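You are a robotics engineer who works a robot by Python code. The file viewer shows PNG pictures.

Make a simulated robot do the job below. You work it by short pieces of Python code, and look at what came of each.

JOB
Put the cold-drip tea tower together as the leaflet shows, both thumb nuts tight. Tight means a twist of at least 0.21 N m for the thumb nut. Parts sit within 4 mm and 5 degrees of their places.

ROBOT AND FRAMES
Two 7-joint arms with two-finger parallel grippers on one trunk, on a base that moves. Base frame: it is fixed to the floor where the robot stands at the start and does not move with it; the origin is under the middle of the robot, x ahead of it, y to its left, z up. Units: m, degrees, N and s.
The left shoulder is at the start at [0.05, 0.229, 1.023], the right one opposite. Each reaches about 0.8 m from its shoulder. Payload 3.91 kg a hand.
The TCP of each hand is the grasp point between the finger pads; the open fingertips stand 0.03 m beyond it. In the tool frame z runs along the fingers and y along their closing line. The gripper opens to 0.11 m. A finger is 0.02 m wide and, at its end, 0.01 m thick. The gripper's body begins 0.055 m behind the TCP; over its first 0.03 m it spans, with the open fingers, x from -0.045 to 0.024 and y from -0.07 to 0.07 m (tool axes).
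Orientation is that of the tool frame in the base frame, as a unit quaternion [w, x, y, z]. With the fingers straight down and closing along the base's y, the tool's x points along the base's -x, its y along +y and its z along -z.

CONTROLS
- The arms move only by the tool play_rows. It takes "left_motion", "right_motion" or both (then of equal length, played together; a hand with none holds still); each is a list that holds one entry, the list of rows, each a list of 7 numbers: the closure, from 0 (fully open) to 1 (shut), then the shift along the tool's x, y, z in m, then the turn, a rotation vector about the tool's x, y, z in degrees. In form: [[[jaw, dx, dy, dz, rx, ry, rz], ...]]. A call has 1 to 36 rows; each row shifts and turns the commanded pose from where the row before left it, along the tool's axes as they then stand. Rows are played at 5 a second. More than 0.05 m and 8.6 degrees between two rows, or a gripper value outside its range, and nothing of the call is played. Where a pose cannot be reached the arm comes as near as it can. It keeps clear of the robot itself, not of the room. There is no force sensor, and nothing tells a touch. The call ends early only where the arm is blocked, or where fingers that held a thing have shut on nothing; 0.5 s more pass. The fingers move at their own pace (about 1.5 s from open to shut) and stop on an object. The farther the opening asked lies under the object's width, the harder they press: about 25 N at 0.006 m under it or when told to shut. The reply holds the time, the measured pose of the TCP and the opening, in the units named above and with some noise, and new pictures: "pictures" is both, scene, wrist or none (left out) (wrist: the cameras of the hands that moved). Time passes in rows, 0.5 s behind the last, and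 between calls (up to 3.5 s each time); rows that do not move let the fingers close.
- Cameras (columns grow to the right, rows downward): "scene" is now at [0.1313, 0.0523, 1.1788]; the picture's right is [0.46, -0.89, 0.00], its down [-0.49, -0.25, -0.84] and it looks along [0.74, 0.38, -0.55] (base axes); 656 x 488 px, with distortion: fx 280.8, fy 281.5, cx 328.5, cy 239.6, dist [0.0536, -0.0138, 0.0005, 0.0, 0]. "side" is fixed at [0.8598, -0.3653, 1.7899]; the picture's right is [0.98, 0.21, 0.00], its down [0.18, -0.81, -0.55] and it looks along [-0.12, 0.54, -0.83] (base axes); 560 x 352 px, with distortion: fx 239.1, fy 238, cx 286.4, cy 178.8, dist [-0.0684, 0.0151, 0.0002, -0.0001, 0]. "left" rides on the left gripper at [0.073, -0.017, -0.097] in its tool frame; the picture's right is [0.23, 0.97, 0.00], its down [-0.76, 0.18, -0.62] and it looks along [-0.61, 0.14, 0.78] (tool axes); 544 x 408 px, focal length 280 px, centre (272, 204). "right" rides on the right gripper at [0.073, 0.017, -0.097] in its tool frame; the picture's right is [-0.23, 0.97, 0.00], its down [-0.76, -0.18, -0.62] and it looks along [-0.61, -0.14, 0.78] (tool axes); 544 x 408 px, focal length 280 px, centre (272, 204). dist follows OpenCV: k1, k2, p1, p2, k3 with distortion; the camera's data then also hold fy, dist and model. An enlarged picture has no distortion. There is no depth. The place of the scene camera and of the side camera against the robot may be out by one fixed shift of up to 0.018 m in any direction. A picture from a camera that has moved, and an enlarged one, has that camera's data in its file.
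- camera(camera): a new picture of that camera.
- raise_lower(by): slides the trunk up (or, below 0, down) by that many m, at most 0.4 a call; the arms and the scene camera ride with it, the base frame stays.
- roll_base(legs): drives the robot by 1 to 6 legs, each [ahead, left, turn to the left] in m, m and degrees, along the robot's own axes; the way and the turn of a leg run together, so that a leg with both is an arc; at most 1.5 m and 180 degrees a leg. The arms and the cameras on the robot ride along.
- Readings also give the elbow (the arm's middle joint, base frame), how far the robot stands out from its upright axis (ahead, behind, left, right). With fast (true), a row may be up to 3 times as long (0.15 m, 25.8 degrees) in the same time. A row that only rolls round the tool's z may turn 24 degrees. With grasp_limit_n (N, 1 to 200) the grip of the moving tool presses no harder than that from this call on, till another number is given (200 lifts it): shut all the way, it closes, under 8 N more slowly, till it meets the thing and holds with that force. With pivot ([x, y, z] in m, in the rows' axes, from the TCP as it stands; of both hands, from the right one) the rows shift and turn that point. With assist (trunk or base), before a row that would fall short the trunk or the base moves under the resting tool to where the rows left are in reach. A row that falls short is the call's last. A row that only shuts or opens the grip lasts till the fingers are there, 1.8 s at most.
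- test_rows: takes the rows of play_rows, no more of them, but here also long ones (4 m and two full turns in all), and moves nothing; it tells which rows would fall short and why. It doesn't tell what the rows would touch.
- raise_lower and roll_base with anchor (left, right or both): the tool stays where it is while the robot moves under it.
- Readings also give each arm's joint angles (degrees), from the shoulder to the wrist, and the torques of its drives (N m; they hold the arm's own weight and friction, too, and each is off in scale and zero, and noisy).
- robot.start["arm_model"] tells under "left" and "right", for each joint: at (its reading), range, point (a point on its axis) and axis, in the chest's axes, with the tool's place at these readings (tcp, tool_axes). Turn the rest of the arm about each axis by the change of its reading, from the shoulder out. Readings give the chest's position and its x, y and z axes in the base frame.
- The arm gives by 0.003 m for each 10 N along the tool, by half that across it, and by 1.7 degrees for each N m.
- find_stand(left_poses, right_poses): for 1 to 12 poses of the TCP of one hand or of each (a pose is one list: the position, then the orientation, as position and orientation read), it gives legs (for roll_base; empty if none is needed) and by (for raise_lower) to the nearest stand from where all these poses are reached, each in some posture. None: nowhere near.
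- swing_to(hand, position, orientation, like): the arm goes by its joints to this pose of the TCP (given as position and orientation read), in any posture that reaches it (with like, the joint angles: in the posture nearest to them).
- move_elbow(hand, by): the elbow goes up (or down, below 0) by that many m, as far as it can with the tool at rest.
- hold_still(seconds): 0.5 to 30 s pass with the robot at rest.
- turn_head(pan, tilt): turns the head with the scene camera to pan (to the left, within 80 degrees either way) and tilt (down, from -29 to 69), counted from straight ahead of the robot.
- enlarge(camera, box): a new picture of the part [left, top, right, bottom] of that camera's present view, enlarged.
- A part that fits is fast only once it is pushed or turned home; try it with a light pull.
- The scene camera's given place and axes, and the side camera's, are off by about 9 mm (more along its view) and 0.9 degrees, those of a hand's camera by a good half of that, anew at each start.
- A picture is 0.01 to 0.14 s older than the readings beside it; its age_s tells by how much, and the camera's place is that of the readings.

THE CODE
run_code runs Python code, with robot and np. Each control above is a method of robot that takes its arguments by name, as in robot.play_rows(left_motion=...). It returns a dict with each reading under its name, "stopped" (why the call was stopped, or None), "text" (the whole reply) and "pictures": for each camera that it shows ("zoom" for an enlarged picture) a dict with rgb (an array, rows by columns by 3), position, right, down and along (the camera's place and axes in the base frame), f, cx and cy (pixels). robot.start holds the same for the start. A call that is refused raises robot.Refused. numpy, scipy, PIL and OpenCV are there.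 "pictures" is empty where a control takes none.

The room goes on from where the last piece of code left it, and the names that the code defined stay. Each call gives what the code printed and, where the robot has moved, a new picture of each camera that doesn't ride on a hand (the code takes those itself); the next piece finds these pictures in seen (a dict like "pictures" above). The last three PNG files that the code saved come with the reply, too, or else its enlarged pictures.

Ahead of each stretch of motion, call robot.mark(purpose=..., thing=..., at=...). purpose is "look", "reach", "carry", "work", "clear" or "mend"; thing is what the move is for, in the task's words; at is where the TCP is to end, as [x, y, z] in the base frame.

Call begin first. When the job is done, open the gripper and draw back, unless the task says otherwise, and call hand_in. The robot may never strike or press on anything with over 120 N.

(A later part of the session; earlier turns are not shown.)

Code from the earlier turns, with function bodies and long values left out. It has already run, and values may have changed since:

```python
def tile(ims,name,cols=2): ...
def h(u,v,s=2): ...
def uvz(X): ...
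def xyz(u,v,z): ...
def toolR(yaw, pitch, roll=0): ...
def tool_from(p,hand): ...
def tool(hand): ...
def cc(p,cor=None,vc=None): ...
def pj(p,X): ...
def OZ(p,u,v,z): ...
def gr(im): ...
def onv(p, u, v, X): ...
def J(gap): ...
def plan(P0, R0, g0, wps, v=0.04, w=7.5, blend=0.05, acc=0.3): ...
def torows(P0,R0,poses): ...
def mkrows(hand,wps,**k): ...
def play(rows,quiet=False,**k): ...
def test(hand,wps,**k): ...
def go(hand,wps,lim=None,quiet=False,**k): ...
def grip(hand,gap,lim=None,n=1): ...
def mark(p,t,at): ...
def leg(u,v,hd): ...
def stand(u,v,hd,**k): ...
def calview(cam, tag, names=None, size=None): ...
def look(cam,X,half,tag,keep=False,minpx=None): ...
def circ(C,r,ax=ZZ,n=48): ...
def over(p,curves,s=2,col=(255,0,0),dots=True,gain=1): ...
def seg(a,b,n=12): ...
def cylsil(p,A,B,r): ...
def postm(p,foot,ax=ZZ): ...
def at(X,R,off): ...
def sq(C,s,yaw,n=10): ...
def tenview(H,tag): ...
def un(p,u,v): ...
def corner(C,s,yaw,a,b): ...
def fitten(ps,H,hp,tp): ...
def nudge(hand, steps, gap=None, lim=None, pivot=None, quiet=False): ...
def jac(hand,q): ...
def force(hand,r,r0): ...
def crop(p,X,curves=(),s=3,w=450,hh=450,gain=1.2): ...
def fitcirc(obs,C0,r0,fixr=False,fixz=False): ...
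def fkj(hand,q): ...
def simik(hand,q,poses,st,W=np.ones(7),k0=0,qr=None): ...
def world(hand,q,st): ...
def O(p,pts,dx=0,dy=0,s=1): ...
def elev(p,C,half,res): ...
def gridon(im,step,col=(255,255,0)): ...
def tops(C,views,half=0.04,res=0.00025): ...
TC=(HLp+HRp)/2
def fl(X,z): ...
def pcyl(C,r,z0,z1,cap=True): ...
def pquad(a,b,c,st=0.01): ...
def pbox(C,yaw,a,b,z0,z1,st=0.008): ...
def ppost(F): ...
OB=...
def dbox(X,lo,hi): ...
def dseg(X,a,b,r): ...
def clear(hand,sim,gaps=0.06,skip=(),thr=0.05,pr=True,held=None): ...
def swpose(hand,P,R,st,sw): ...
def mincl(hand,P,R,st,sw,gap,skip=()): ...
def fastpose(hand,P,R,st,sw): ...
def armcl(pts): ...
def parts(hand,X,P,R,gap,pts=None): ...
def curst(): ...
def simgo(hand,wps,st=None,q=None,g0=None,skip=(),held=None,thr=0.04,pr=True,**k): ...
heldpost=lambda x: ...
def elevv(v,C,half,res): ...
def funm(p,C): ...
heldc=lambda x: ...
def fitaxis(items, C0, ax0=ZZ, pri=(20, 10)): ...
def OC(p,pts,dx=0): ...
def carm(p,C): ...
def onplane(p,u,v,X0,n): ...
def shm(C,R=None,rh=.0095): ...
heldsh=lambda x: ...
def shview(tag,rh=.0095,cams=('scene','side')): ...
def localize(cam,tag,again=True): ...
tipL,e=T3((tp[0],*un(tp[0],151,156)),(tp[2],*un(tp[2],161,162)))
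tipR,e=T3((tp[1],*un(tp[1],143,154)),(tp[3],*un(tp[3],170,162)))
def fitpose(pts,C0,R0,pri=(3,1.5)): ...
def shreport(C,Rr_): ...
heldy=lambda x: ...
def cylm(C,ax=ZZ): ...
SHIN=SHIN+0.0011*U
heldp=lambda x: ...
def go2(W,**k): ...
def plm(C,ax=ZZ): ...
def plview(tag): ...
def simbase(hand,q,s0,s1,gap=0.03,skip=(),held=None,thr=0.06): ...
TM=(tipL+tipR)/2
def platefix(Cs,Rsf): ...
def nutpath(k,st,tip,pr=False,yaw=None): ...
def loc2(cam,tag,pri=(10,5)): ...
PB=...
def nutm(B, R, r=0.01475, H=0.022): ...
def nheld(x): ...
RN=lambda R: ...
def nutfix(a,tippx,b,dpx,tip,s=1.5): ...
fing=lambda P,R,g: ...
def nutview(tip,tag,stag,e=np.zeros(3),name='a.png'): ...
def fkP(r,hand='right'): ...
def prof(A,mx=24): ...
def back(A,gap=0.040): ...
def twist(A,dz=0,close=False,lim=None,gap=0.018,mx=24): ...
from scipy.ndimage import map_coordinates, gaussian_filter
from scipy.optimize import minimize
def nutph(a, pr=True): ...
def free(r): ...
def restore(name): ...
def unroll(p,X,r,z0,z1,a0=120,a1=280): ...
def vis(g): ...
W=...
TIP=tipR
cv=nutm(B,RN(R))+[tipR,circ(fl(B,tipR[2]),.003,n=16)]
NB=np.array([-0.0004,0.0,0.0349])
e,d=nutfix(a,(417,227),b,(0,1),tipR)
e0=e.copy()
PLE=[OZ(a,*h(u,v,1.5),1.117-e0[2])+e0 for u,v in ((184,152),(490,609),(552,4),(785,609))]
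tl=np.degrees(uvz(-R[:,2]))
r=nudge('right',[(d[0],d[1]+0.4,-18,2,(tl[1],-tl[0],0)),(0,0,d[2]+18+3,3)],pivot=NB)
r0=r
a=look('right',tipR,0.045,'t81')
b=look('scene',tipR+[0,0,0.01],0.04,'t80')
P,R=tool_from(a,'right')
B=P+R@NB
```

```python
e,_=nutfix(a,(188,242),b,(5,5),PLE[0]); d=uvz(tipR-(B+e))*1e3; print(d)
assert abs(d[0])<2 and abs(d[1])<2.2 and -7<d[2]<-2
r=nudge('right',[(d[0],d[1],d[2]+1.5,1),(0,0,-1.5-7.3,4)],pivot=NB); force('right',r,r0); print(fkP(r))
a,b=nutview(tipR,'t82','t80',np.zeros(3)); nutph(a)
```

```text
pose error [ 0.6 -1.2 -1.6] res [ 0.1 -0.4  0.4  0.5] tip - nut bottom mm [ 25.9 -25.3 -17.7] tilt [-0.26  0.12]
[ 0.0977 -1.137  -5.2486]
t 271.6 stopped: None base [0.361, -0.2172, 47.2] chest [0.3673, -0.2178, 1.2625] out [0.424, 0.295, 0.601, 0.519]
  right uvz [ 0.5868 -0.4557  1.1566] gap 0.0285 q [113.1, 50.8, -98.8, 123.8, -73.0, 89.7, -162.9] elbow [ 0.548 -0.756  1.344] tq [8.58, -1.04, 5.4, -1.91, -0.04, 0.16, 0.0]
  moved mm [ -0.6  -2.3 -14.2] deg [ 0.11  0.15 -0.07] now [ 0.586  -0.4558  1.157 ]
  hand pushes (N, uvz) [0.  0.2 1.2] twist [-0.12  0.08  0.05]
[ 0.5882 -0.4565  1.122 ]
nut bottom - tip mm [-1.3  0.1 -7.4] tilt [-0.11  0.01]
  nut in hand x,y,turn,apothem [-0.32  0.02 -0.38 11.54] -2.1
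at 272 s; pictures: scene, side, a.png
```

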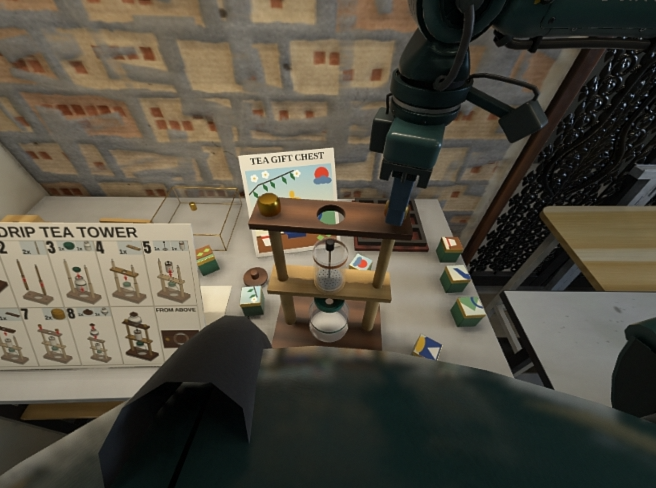

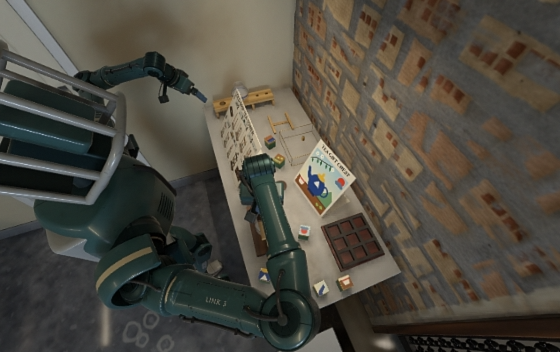

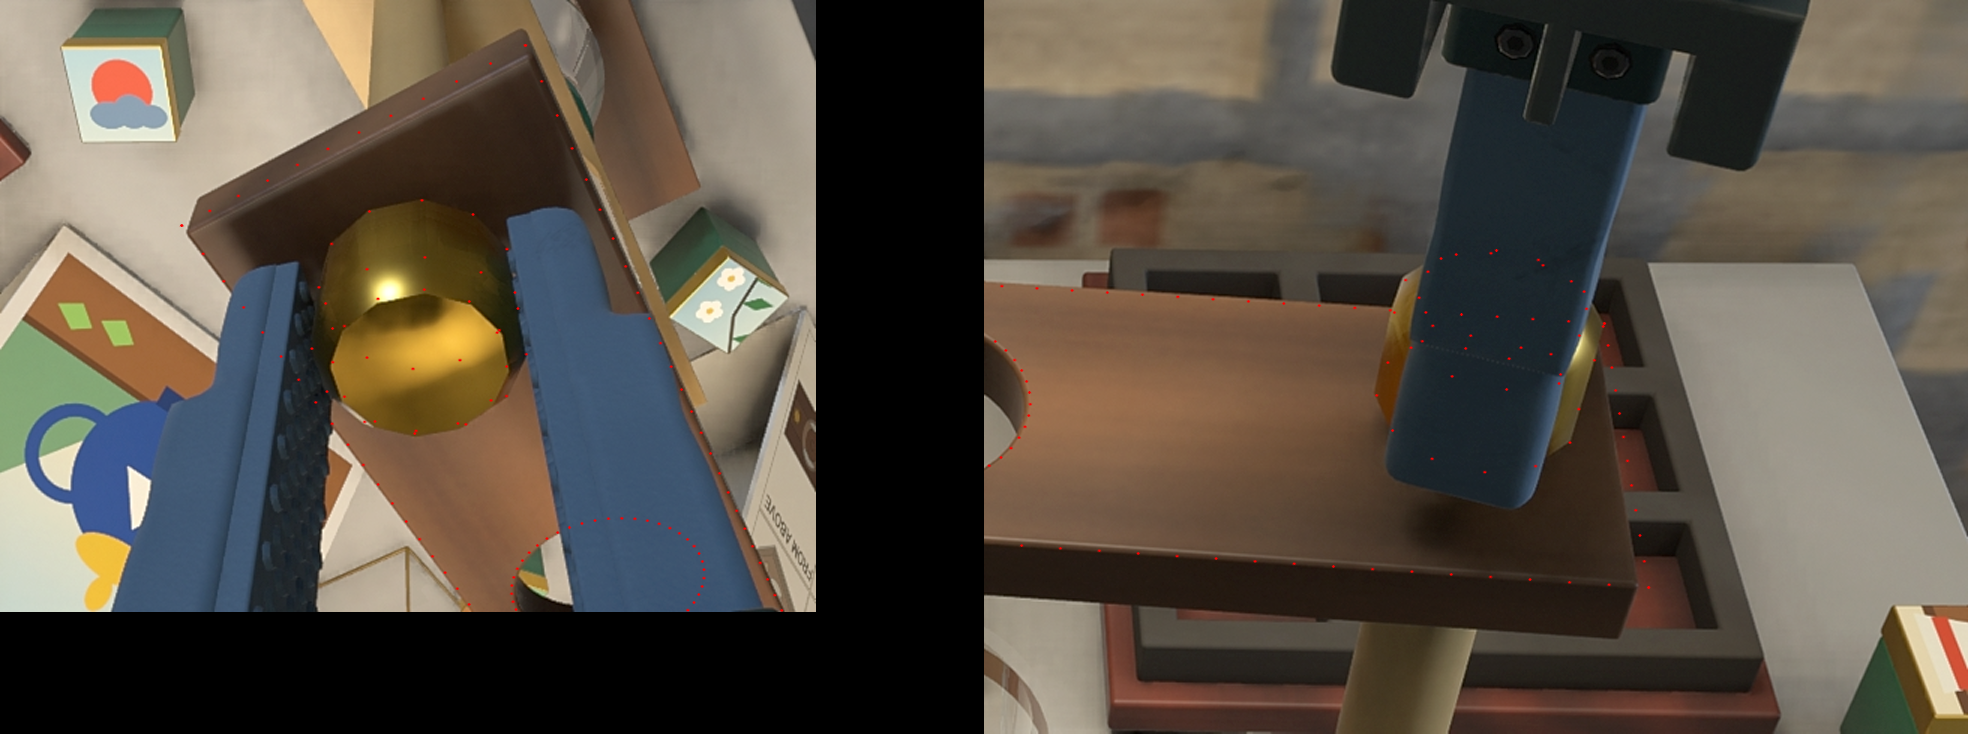

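```python
mark('work','thumb nut',fl(tipR,1.151)); r0=r
r=twist(330,dz=1.8); TOT2=330
a,b=nutview(tipR,'t83','t80',np.zeros(3)); nutph(a)
```

```text
t 275.3 stopped: None base [0.361, -0.2173, 47.2] chest [0.3659, -0.2175, 1.2635] out [0.424, 0.295, 0.601, 0.498]
  right uvz [ 0.5859 -0.4561  1.1561] gap 0.0285 q [139.5, 42.4, -130.1, 123.8, -61.4, 70.5, 158.9] elbow [ 0.514 -0.732  1.435] tq [8.06, -2.27, 3.69, -3.34, 0.05, 0.14, 0.08]
  fk [ 0.5873 -0.4561  1.1209]
nut bottom - tip mm [-0.2 -0.1 -9.3] tilt [-0.05  0.08]
  nut in hand x,y,turn,apothem [-0.27  0.01  0.27 11.55] -1.61
at 275 s; pictures: scene, side, a.png
```

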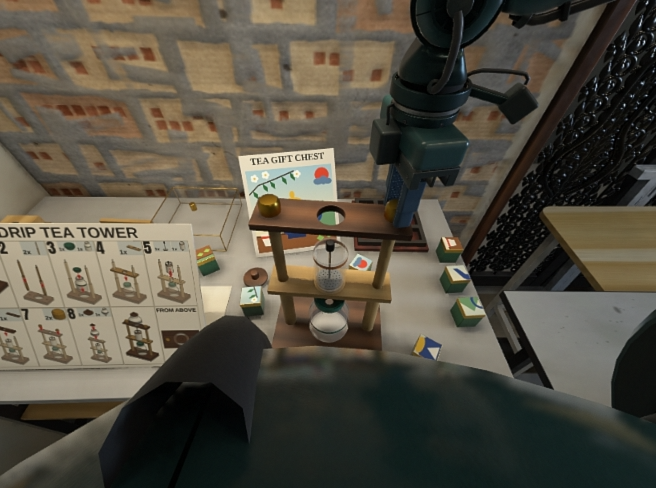

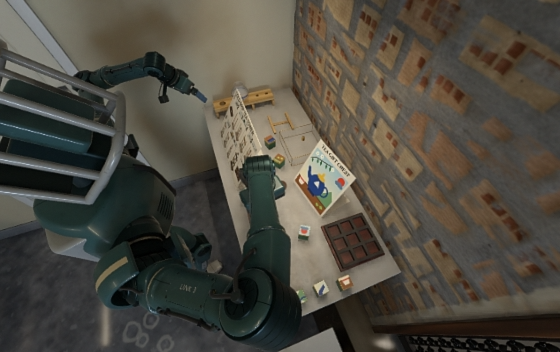

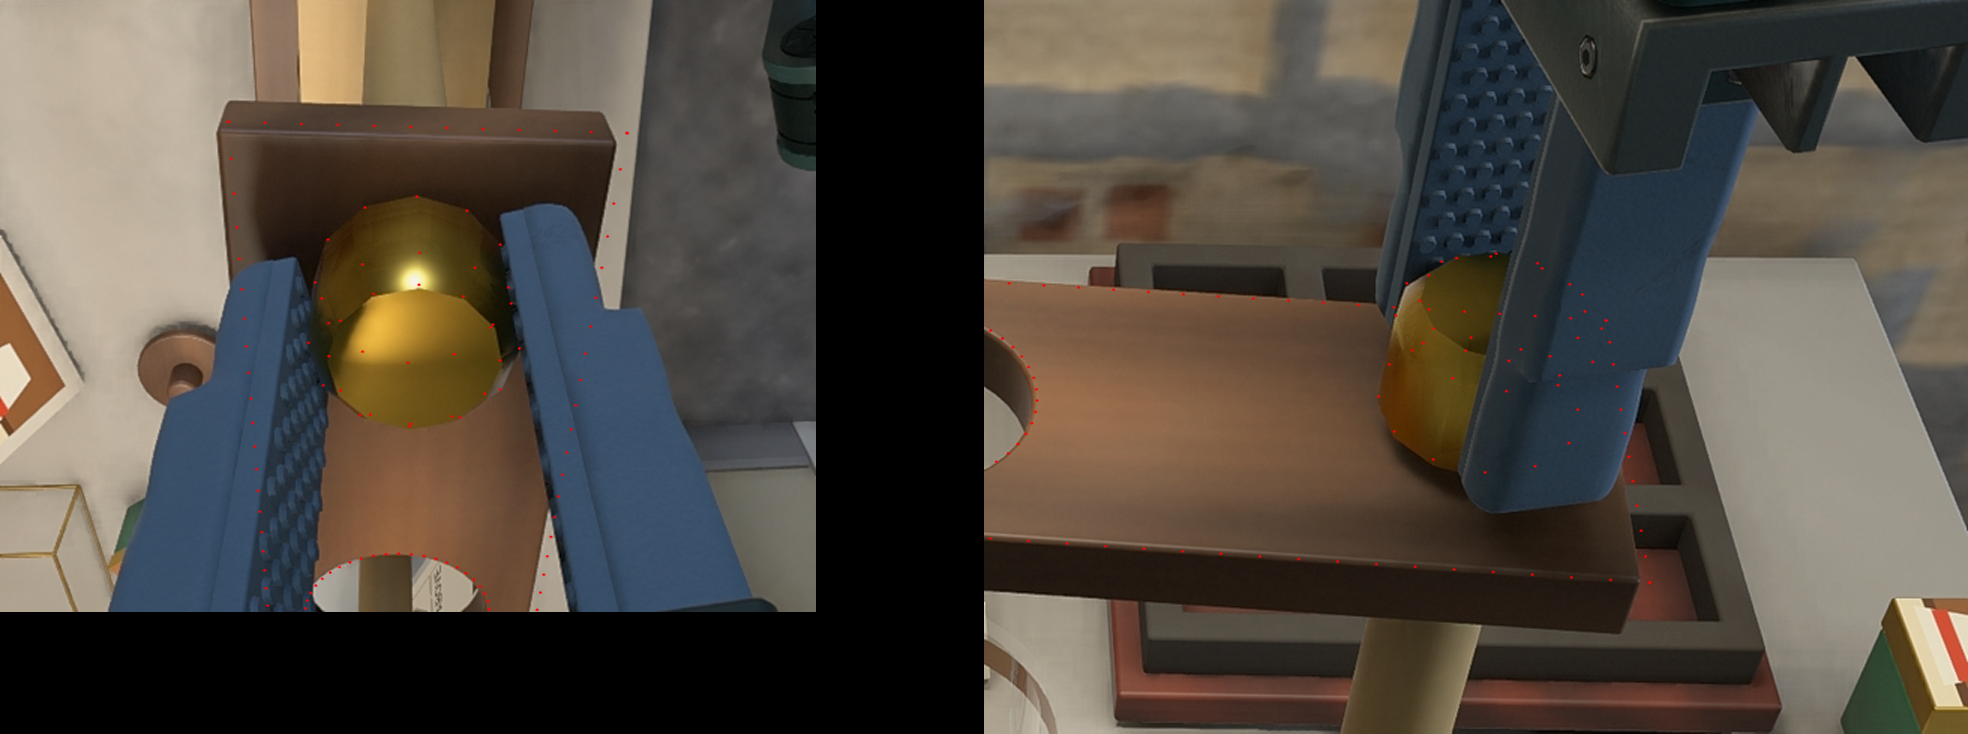

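```python
def nuttop(b,tip,z0):
    # top face of the nut in a scene picture, with its u held at the stud's
    q=cc(b); im=gaussian_filter(np.sqrt(b['rgb'].astype(float)),(0.7,0.7,0)); t=np.linspace(-.9,.9,9)
    def sc(x):
        an=np.radians(x[2]+30*np.arange(12))[:,None]; ap=.01152; out=[]
        for d in(-.00025,.00025):
            X=np.stack([(ap+d)*np.cos(an)-t*ap*.268*np.sin(an),(ap+d)*np.sin(an)+t*ap*.268*np.cos(an),0*an*t],-1).reshape(-1,3)
            uv=pj(q,fl(tip,z0)+xyz(0,x[0],x[1])/1e3+X); out.append(np.stack([map_coordinates(im[...,c],uv[:,::-1].T,order=1) for c in range(3)],-1))
        return -np.minimum(np.linalg.norm(out[0]-out[1],axis=1),1.0).mean()
    c=sorted((sc([x,y,ph]),x,y,ph) for x in np.arange(-1.6,1.7,.4) for y in np.arange(-3,3.1,.4) for ph in(-10,0,10))
    s=min((minimize(sc,k[1:],method='Nelder-Mead',options=dict(initial_simplex=np.array(k[1:])+np.r_[np.zeros((1,3)),np.diag([.2,.2,4])])) for k in c[:3]),key=lambda s:s.fun)
    print('  nut top z',round(z0+s.x[1]/1e3,4),'dv',s.x[0].round(2),'turn',s.x[2].round(1),round(s.fun,2)); return s.x
bl=look('scene',tipL,0.03,'t80'); nuttop(bl,tipL,1.139); nuttop(b,tipR,1.142)
for i in range(2):
    r=back(330); x=nutph(look('right',TIP,0.04,'tn')); assert abs(x[2])<5 and abs(x[0])<2 and abs(x[1])<1.5
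    r=twist(330,dz=1.3,close=True); TOT2+=330
    nuttop(look('scene',tipR,0.03,'t80'),tipR,1.141)
    if not free(r): break
a,b=nutview(tipR,'t84','t80',np.zeros(3))
```

```text
nut top z 1.1385 dv 0.16 turn 4.8 -1.0
  nut top z 1.142 dv -0.36 turn 7.2 -0.55
every row is in reach
t 279.1 stopped: None base [0.361, -0.2172, 47.2] chest [0.3648, -0.2179, 1.2625] out [0.424, 0.295, 0.601, 0.518]
  right uvz [ 0.5857 -0.4556  1.1559] gap 0.0396 q [110.0, 51.0, -95.6, 123.8, -74.0, 91.5, -162.5] elbow [ 0.554 -0.756  1.332] tq [7.78, -0.98, 5.02, -1.27, -0.1, 0.19, -0.01]
  fk [ 0.5856 -0.4555  1.1204]
  nut in hand x,y,turn,apothem [ 0.5  -0.34 -1.14 11.51] -2.06
t 283.1 stopped: None base [0.361, -0.2172, 47.2] chest [0.3648, -0.218, 1.2622] out [0.424, 0.295, 0.601, 0.499]
  right uvz [ 0.5868 -0.456   1.1547] gap 0.0289 q [138.8, 42.7, -129.4, 123.8, -61.8, 70.9, 159.3] elbow [ 0.515 -0.734  1.436] tq [7.69, -1.72, 3.98, -3.5, 0.14, 0.36, -0.01]
  fk [ 0.5859 -0.4555  1.1189]
  nut top z 1.1408 dv -0.31 turn 0.7 -0.54
  nut in hand x,y,turn,apothem [-0.06  0.01  0.24 11.56] -1.64
every row is in reach
t 287.0 stopped: None base [0.361, -0.2172, 47.2] chest [0.3648, -0.2179, 1.2624] out [0.424, 0.295, 0.601, 0.519]
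  right uvz [ 0.5864 -0.4567  1.1538] gap 0.0397 q [109.7, 51.1, -95.5, 123.9, -74.2, 91.6, -162.4] elbow [ 0.555 -0.756  1.332] tq [7.76, -0.69, 5.29, -1.1, -0.09, 0.01, 0.06]
  fk [ 0.5854 -0.4563  1.1191]
  nut in hand x,y,turn,apothem [-1.03 -0.4  -0.64 11.57] -1.96
t 291.2 stopped: None base [0.361, -0.2172, 47.2] chest [0.3648, -0.2179, 1.2624] out [0.424, 0.295, 0.601, 0.501]
  right uvz [ 0.5861 -0.4559  1.1523] gap 0.0288 q [137.8, 43.2, -128.4, 123.9, -62.6, 71.6, 160.0] elbow [ 0.518 -0.735  1.426] tq [7.96, -2.14, 3.94, -2.69, 0.03, 0.06, 0.08]
  fk [ 0.586  -0.4559  1.1179]
  nut top z 1.1401 dv 0.5 turn 12.0 -0.55
  nut in hand x,y,turn,apothem [-1.04 -0.03  0.38 11.59] -1.65
nut bottom - tip mm [ -0.8   0.2 -12.9] tilt [0.04 0.06]
at 291 s; pictures: scene, side, a.png
```

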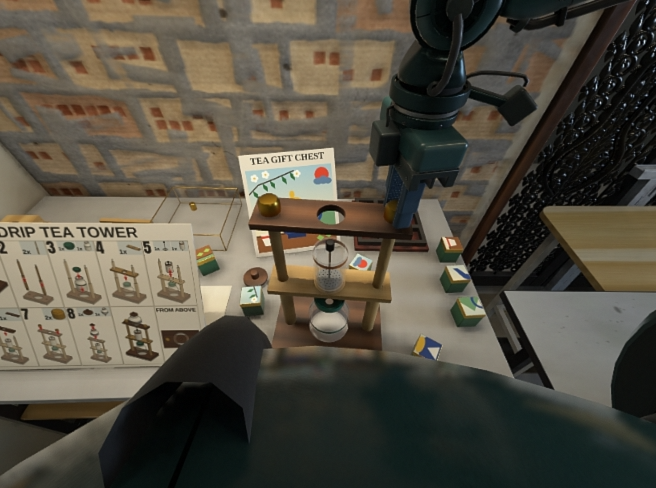

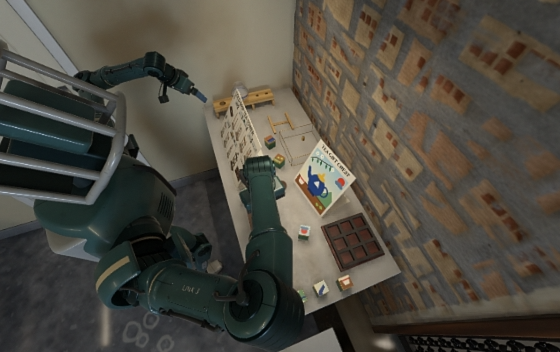

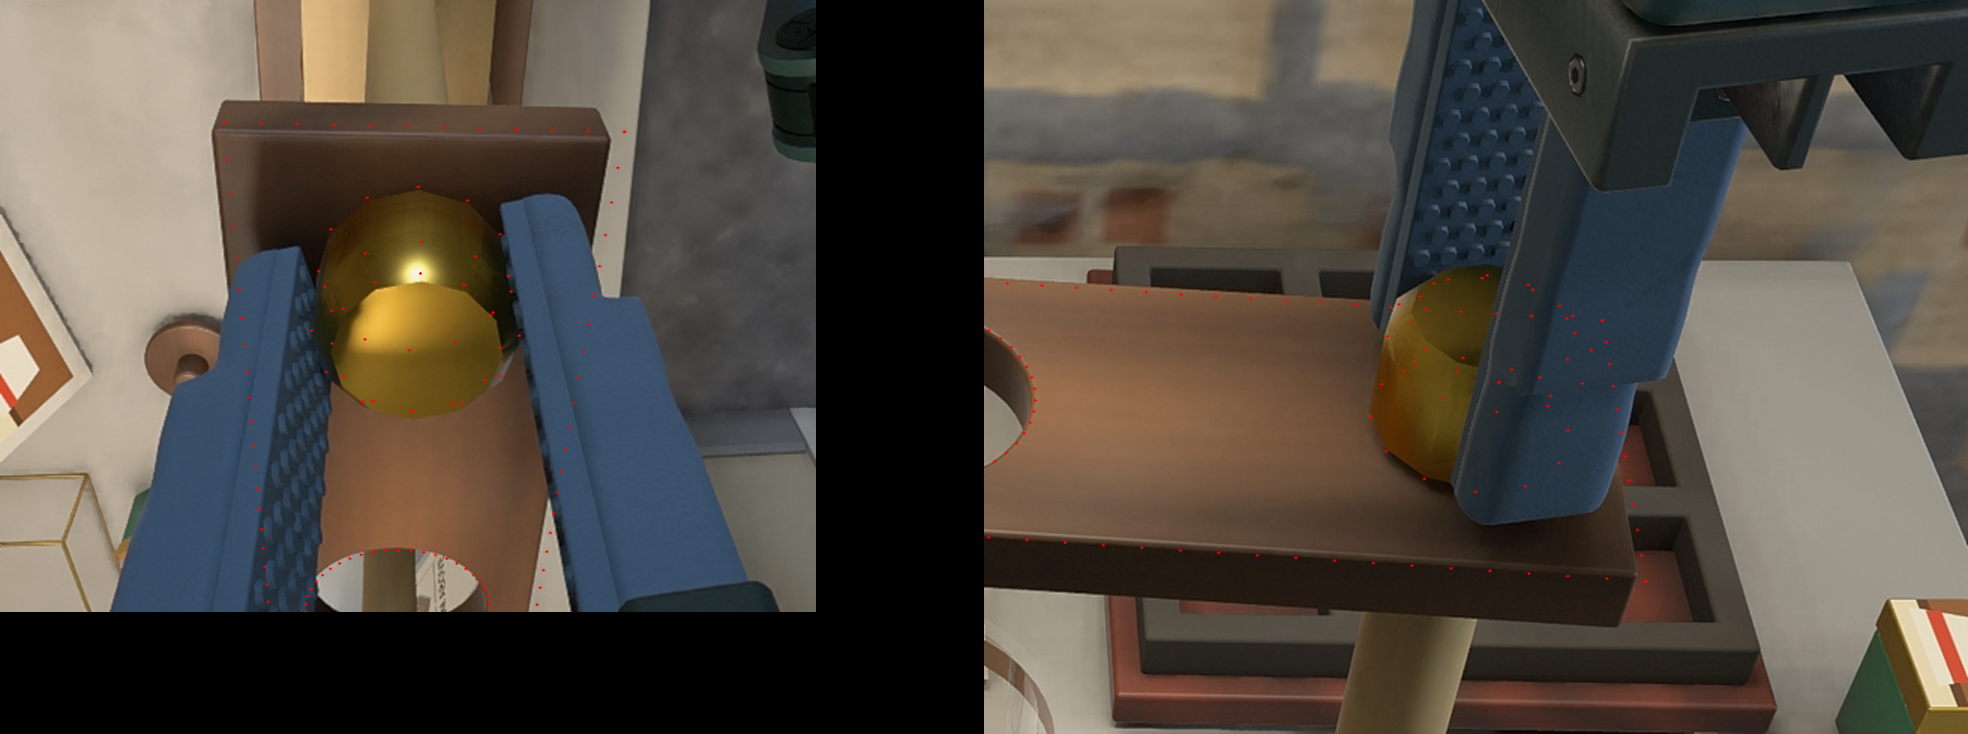

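```python
ok=True
for segs,dz in (((220,110),1.0),((90,25,25,25,25,35,35,35,35),0.3)):
    r=back(330); x=nutph(look('right',TIP,0.04,'tn')); assert abs(x[2])<5 and abs(x[0])<2.4 and abs(x[1])<1.5
    for i,A in enumerate(segs):
        r=twist(A,dz=dz if i==0 else 0,close=i==0); TOT2+=A; ok=free(r)
        if not ok: break
    if not ok: break
print(TOT2)
a,b=nutview(tipR,'t85','t80',np.zeros(3))
```

```text
every row is in reach
t 295.1 stopped: None base [0.361, -0.2172, 47.2] chest [0.3648, -0.2179, 1.2625] out [0.424, 0.295, 0.601, 0.519]
  right uvz [ 0.5858 -0.4563  1.1524] gap 0.0397 q [110.0, 51.2, -96.1, 124.0, -74.3, 91.0, -162.7] elbow [ 0.553 -0.756  1.333] tq [7.54, -0.97, 4.65, -1.1, -0.07, 0.16, 0.04]
  fk [ 0.5857 -0.456   1.1179]
  nut in hand x,y,turn,apothem [-0.98  0.25  0.12 11.54] -2.0
t 298.5 stopped: None base [0.361, -0.2172, 47.2] chest [0.3645, -0.2162, 1.261] out [0.459, 0.295, 0.601, 0.516]
  right uvz [ 0.5866 -0.457   1.1515] gap 0.0288 q [126.2, 48.3, -114.7, 123.9, -68.4, 80.4, 54.4] elbow [ 0.537 -0.75   1.385] tq [7.3, -1.75, 3.06, -2.12, 0.01, 0.66, 0.1]
  fk [ 0.5862 -0.4549  1.1165]
  nut in hand x,y,turn,apothem [-1.58 -0.04 -0.01 11.57] -1.52
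t 300.0 stopped: None base [0.361, -0.2172, 47.2] chest [0.3648, -0.2174, 1.2629] out [0.424, 0.295, 0.601, 0.501]
  right uvz [ 0.5863 -0.4573  1.1511] gap 0.0288 q [137.5, 43.2, -128.4, 124.1, -62.9, 71.5, 160.3] elbow [ 0.52  -0.734  1.429] tq [6.84, -2.27, 3.84, -3.22, 0.03, 0.18, 0.01]
  fk [ 0.5855 -0.4557  1.1164]
  nut in hand x,y,turn,apothem [-1.48 -0.02  0.12 11.59] -1.7
every row is in reach
t 303.9 stopped: None base [0.361, -0.2172, 47.2] chest [0.3658, -0.2183, 1.2627] out [0.424, 0.295, 0.601, 0.52]
  right uvz [ 0.5864 -0.4582  1.1532] gap 0.0396 q [109.9, 51.3, -96.0, 123.9, -74.3, 91.2, -162.6] elbow [ 0.553 -0.754  1.331] tq [7.92, -1.06, 5.06, -1.61, -0.09, 0.15, 0.04]
  fk [ 0.5869 -0.4577  1.1181]
  nut in hand x,y,turn,apothem [-1.47  0.57 -0.39 11.46] -1.97
t 306.1 stopped: None base [0.361, -0.2172, 47.2] chest [0.3647, -0.2175, 1.2632] out [0.424, 0.295, 0.602, 0.519]
  right uvz [ 0.5865 -0.4562  1.1529] gap 0.0288 q [115.1, 50.5, -102.2, 123.9, -72.8, 87.5, -73.1] elbow [ 0.552 -0.752  1.349] tq [7.57, -0.84, 3.4, -1.26, -0.12, 0.83, 0.07]
  fk [ 0.5868 -0.4553  1.1173]
  nut in hand x,y,turn,apothem [-1.88  0.06  0.47 11.44] -1.71
t 307.1 stopped: None base [0.361, -0.2173, 47.2] chest [0.3664, -0.2166, 1.2617] out [0.424, 0.295, 0.601, 0.519]
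  right uvz [ 0.5867 -0.4568  1.1529] gap 0.0288 q [117.2, 50.3, -104.4, 123.9, -72.0, 86.3, -48.8] elbow [ 0.552 -0.755  1.358] tq [7.96, -0.69, 4.47, -1.61, -0.13, 0.65, 0.01]
  fk [ 0.5887 -0.4559  1.1168]
  nut in hand x,y,turn,apothem [-1.87  0.04  0.38 11.43] -1.81
t 308.2 stopped: None base [0.361, -0.2173, 47.2] chest [0.3664, -0.2167, 1.2613] out [0.424, 0.295, 0.601, 0.519]
  right uvz [ 0.5866 -0.4568  1.1523] gap 0.0291 q [119.4, 50.0, -106.8, 124.1, -71.3, 85.0, -24.6] elbow [ 0.543 -0.754  1.363] tq [7.4, -1.59, 4.71, -2.44, 0.14, 0.37, 0.4]
  fk [ 0.588  -0.4566  1.1166]
  nut in hand x,y,turn,apothem [-0.56 -0.09 -5.74 11.53] -1.49
1460
nut bottom - tip mm [  0.4  -0.5 -13.3] tilt [-0.17  0.07]
at 308 s; pictures: scene, side, a.png
```

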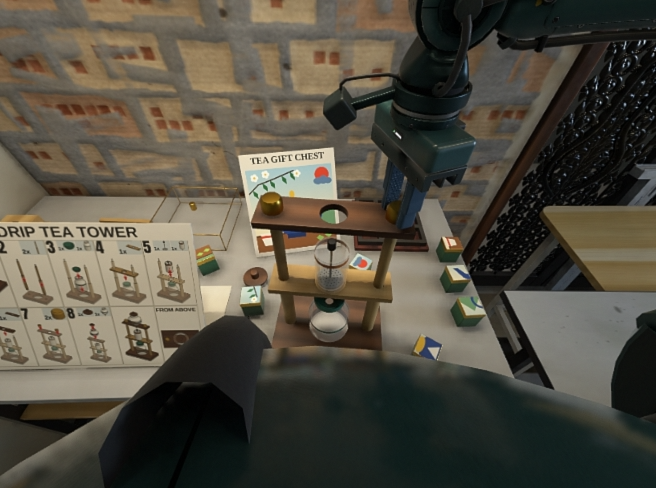

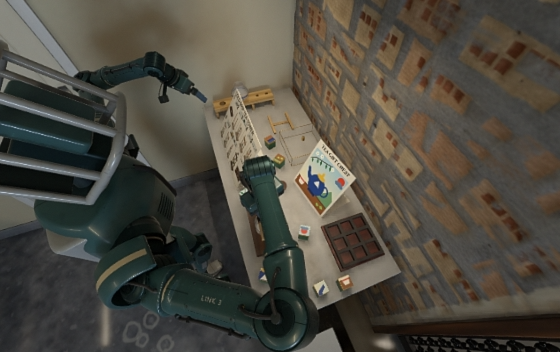

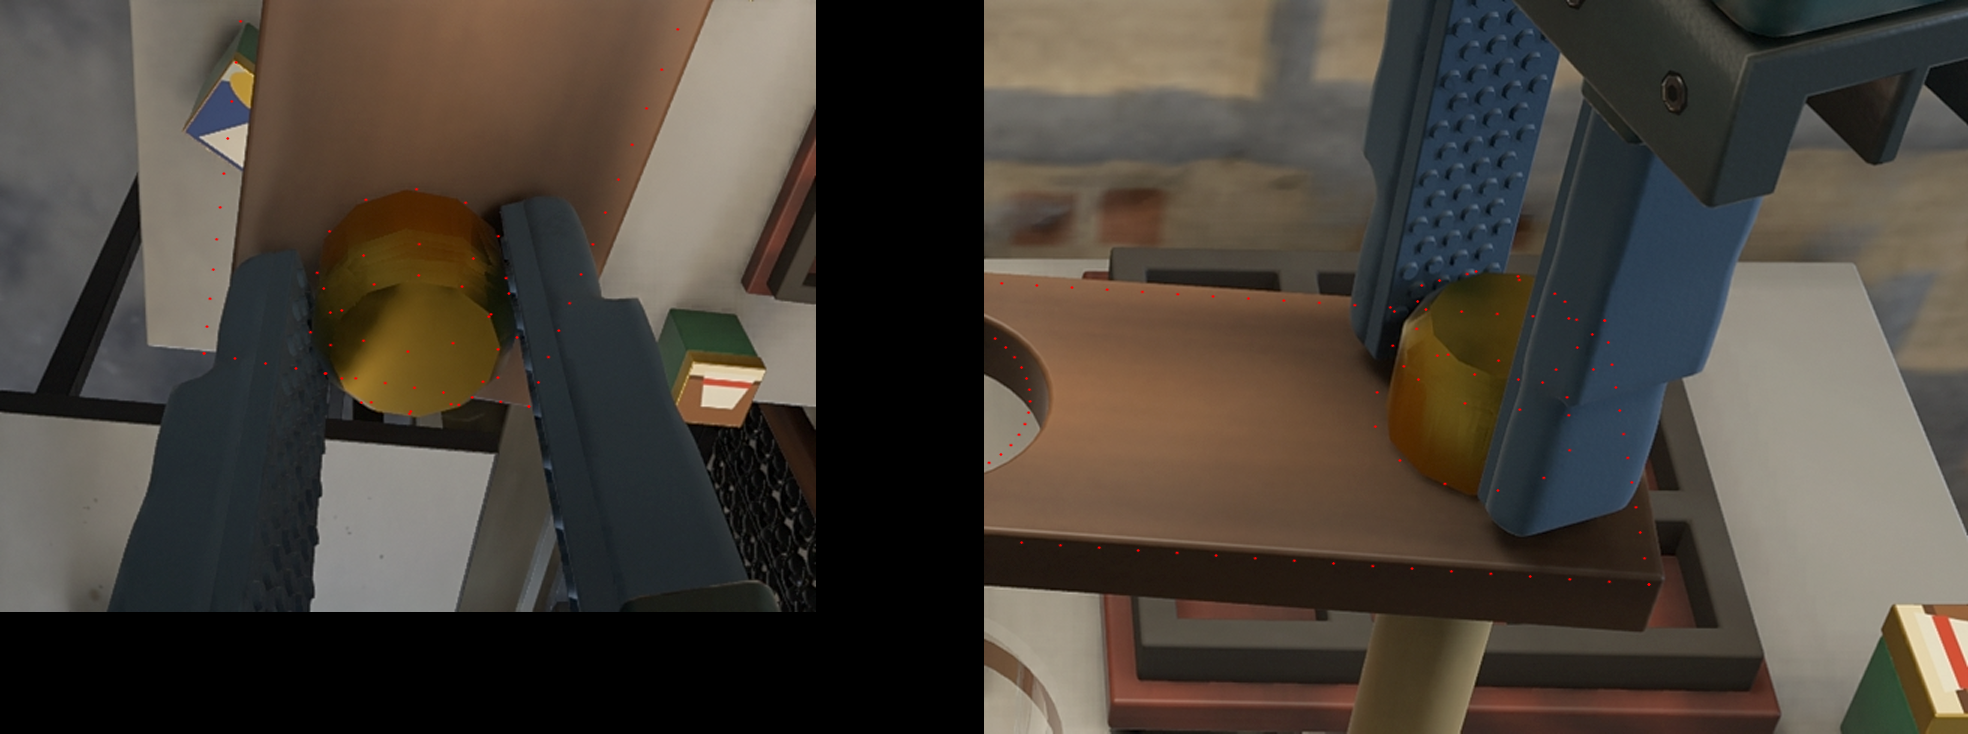

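```python
for i in range(2): print(robot.hold_still(seconds=0.5)['right_joint torques'])
localize('scene','t86')
def towerview(tag,name='a.png'):
    b1=look('scene',TM,0.10,tag); b2=look('scene',fl(TC,0.87),0.14,tag); s1=look('side',fl(TC,0.78),0.17,tag); s2=look('side',TM,0.08,tag)
    cv=[fl(tipR,1.1381),fl(tipL,1.1385),circ(fl(TM,1.118),.0195)]+shm(SHIN)
    tile([over(q_,cv,s=1.5,gain=1.2) for q_ in (b1,b2,s1,s2)],name); return b1,b2,s1,s2
b1,b2,s1,s2=towerview('t86')
PA=[look('scene',X,0.035,'t86') for X in (fl(tipL,0.83),fl(tipR,.83))]
tile([PB[4],PB[5],PA[0],PA[1]],'b.png')
```

```text
[7.93, -1.77, 4.36, -2.42, 0.02, 0.35, 0.29]
[7.82, -1.21, 4.7, -2.25, 0.05, 0.36, 0.22]
('scene', 't86') 26; 
scene median image offset mm [-0.9  -0.83] spread [0.93 0.32]
view fix [ 0.42  0.03 -1.69] [ 0.03 -0.    0.38] rms 0.12
at 309 s; pictures: scene, side, a.png, b.png
```

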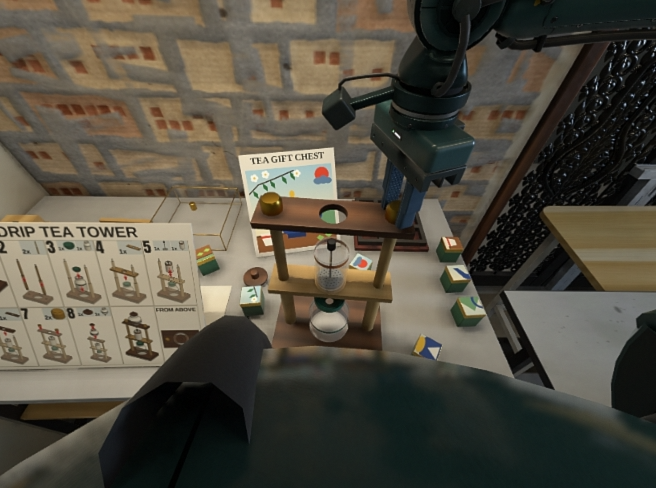

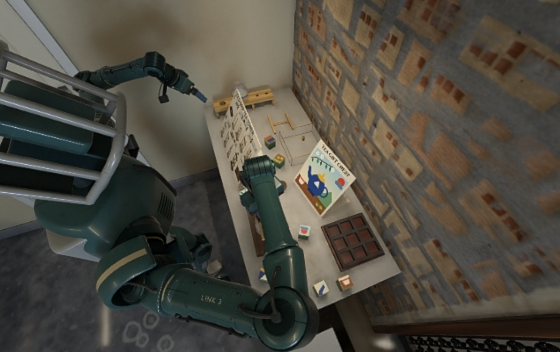

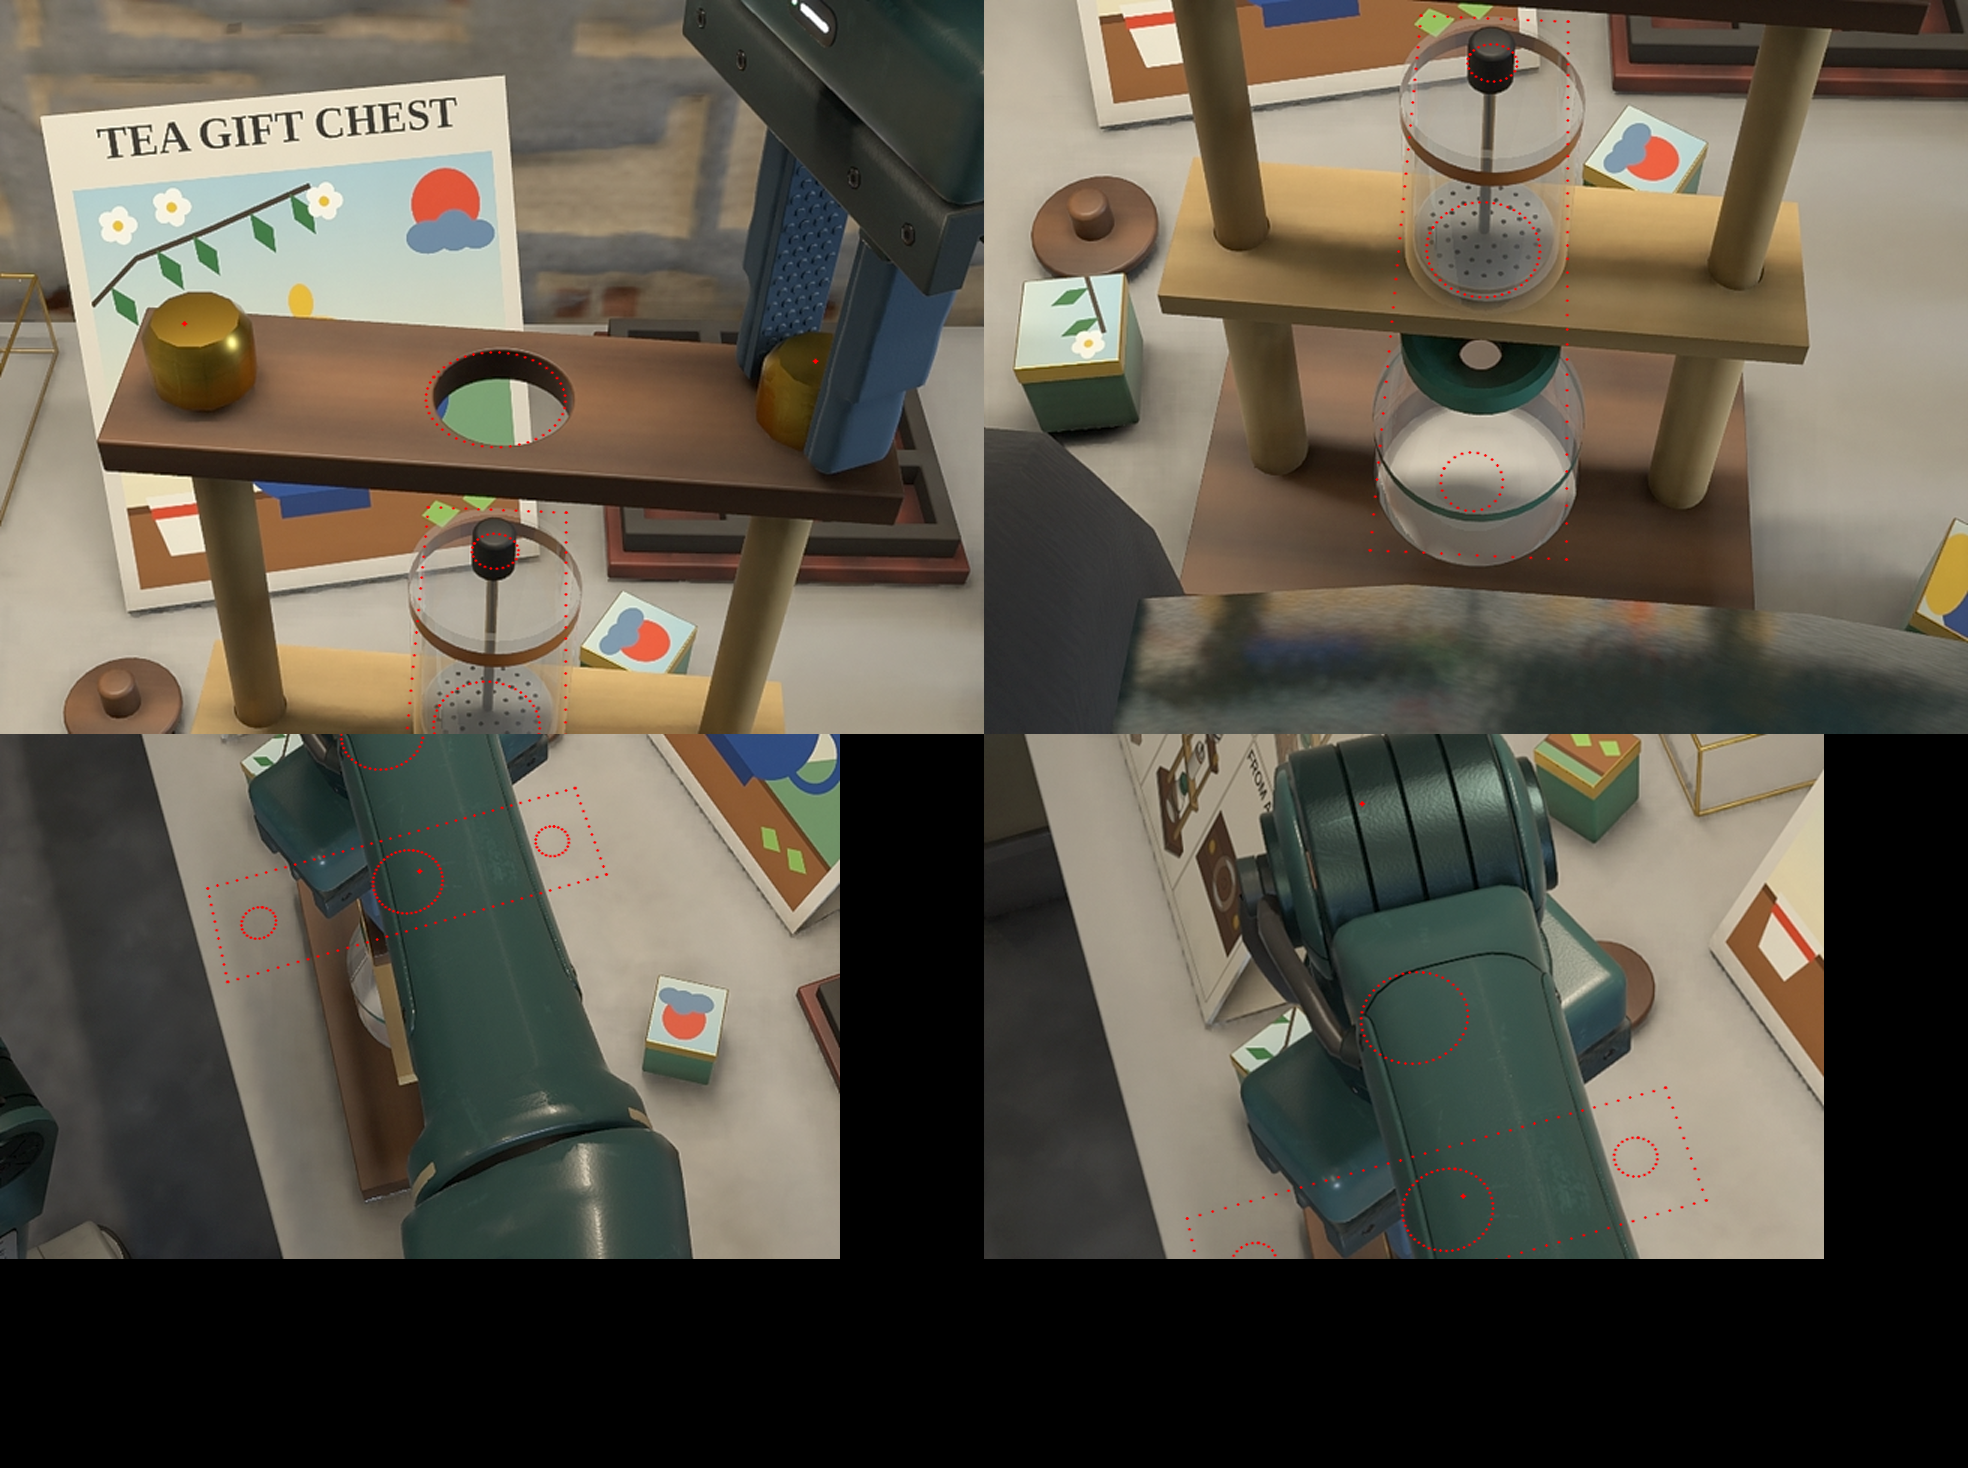

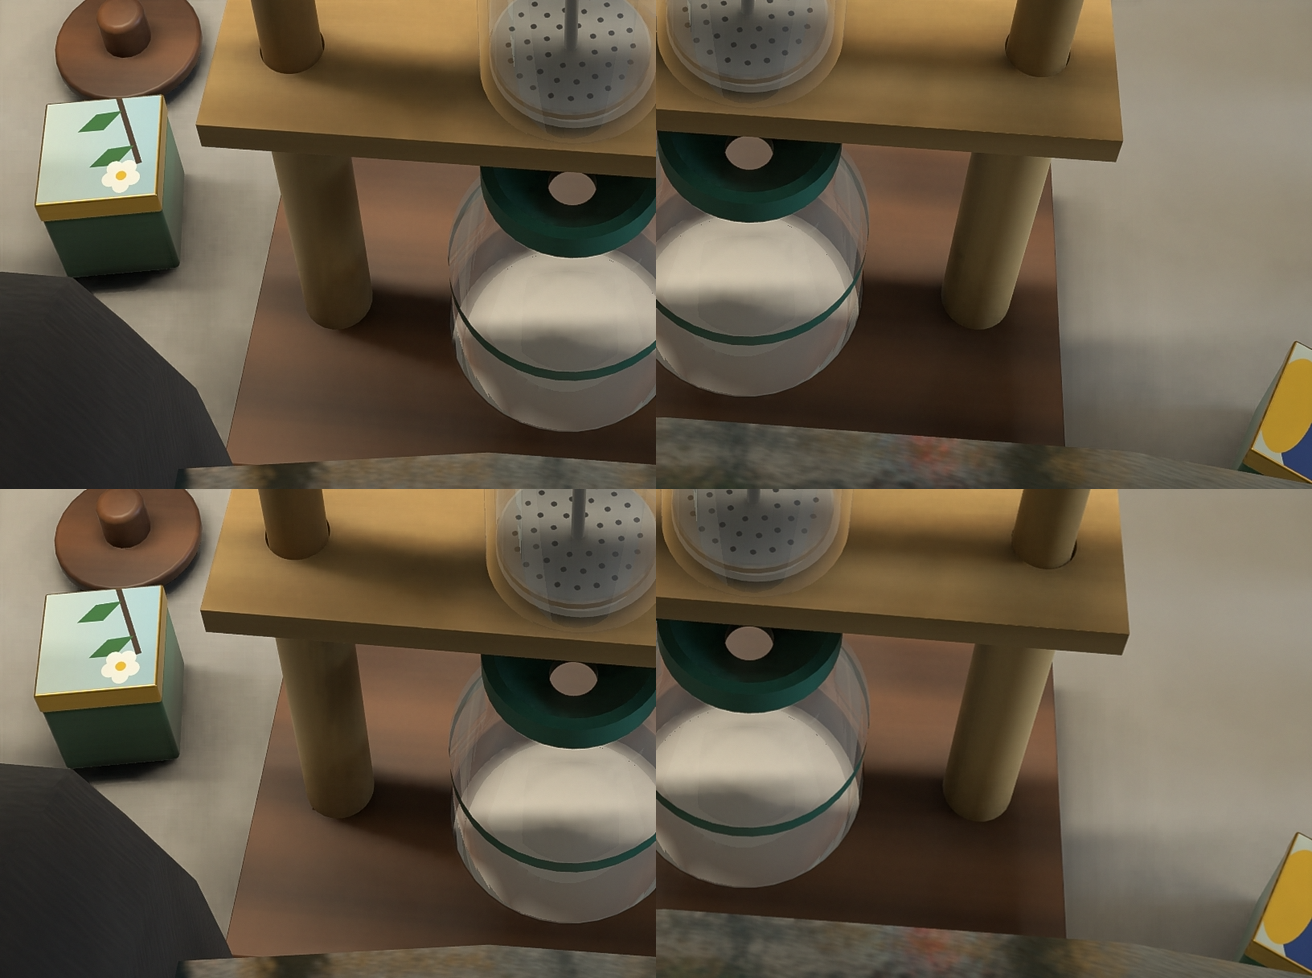

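```python
P,R=tool('right'); dv=R.T@xyz(-0.0005,0.0018,0)
r=play({'right':[[J(0.038),0,0,0,0,0,0],[J(0.038),float(dv[0]),float(dv[1]),0,0,0,-6.5]]})
a,b=nutview(tipR,'t87','t86',np.zeros(3)); x=nutph(a)
nuttop(look('scene',tipL,0.03,'t86'),tipL,1.139); nuttop(look('scene',tipR,0.03,'t86'),tipR,1.139)
```

```text
t 310.7 stopped: None base [0.361, -0.2172, 47.2] chest [0.3665, -0.2167, 1.2613] out [0.424, 0.295, 0.601, 0.518]
  right uvz [ 0.5861 -0.4553  1.1524] gap 0.0379 q [118.6, 49.7, -105.9, 123.9, -71.5, 85.4, -30.3] elbow [ 0.548 -0.751  1.359] tq [7.53, -1.84, 5.34, -2.27, -0.01, 0.11, -0.02]
nut bottom - tip mm [ -0.9   0.7 -11.7] tilt [-0.13  0.11]
  nut in hand x,y,turn,apothem [ 0.26  0.66  1.01 11.5 ] -1.5
  nut top z 1.139 dv -0.84 turn 4.4 -1.0
  nut top z 1.1385 dv 0.53 turn -0.9 -0.8
at 311 s; pictures: scene, side, a.png
```

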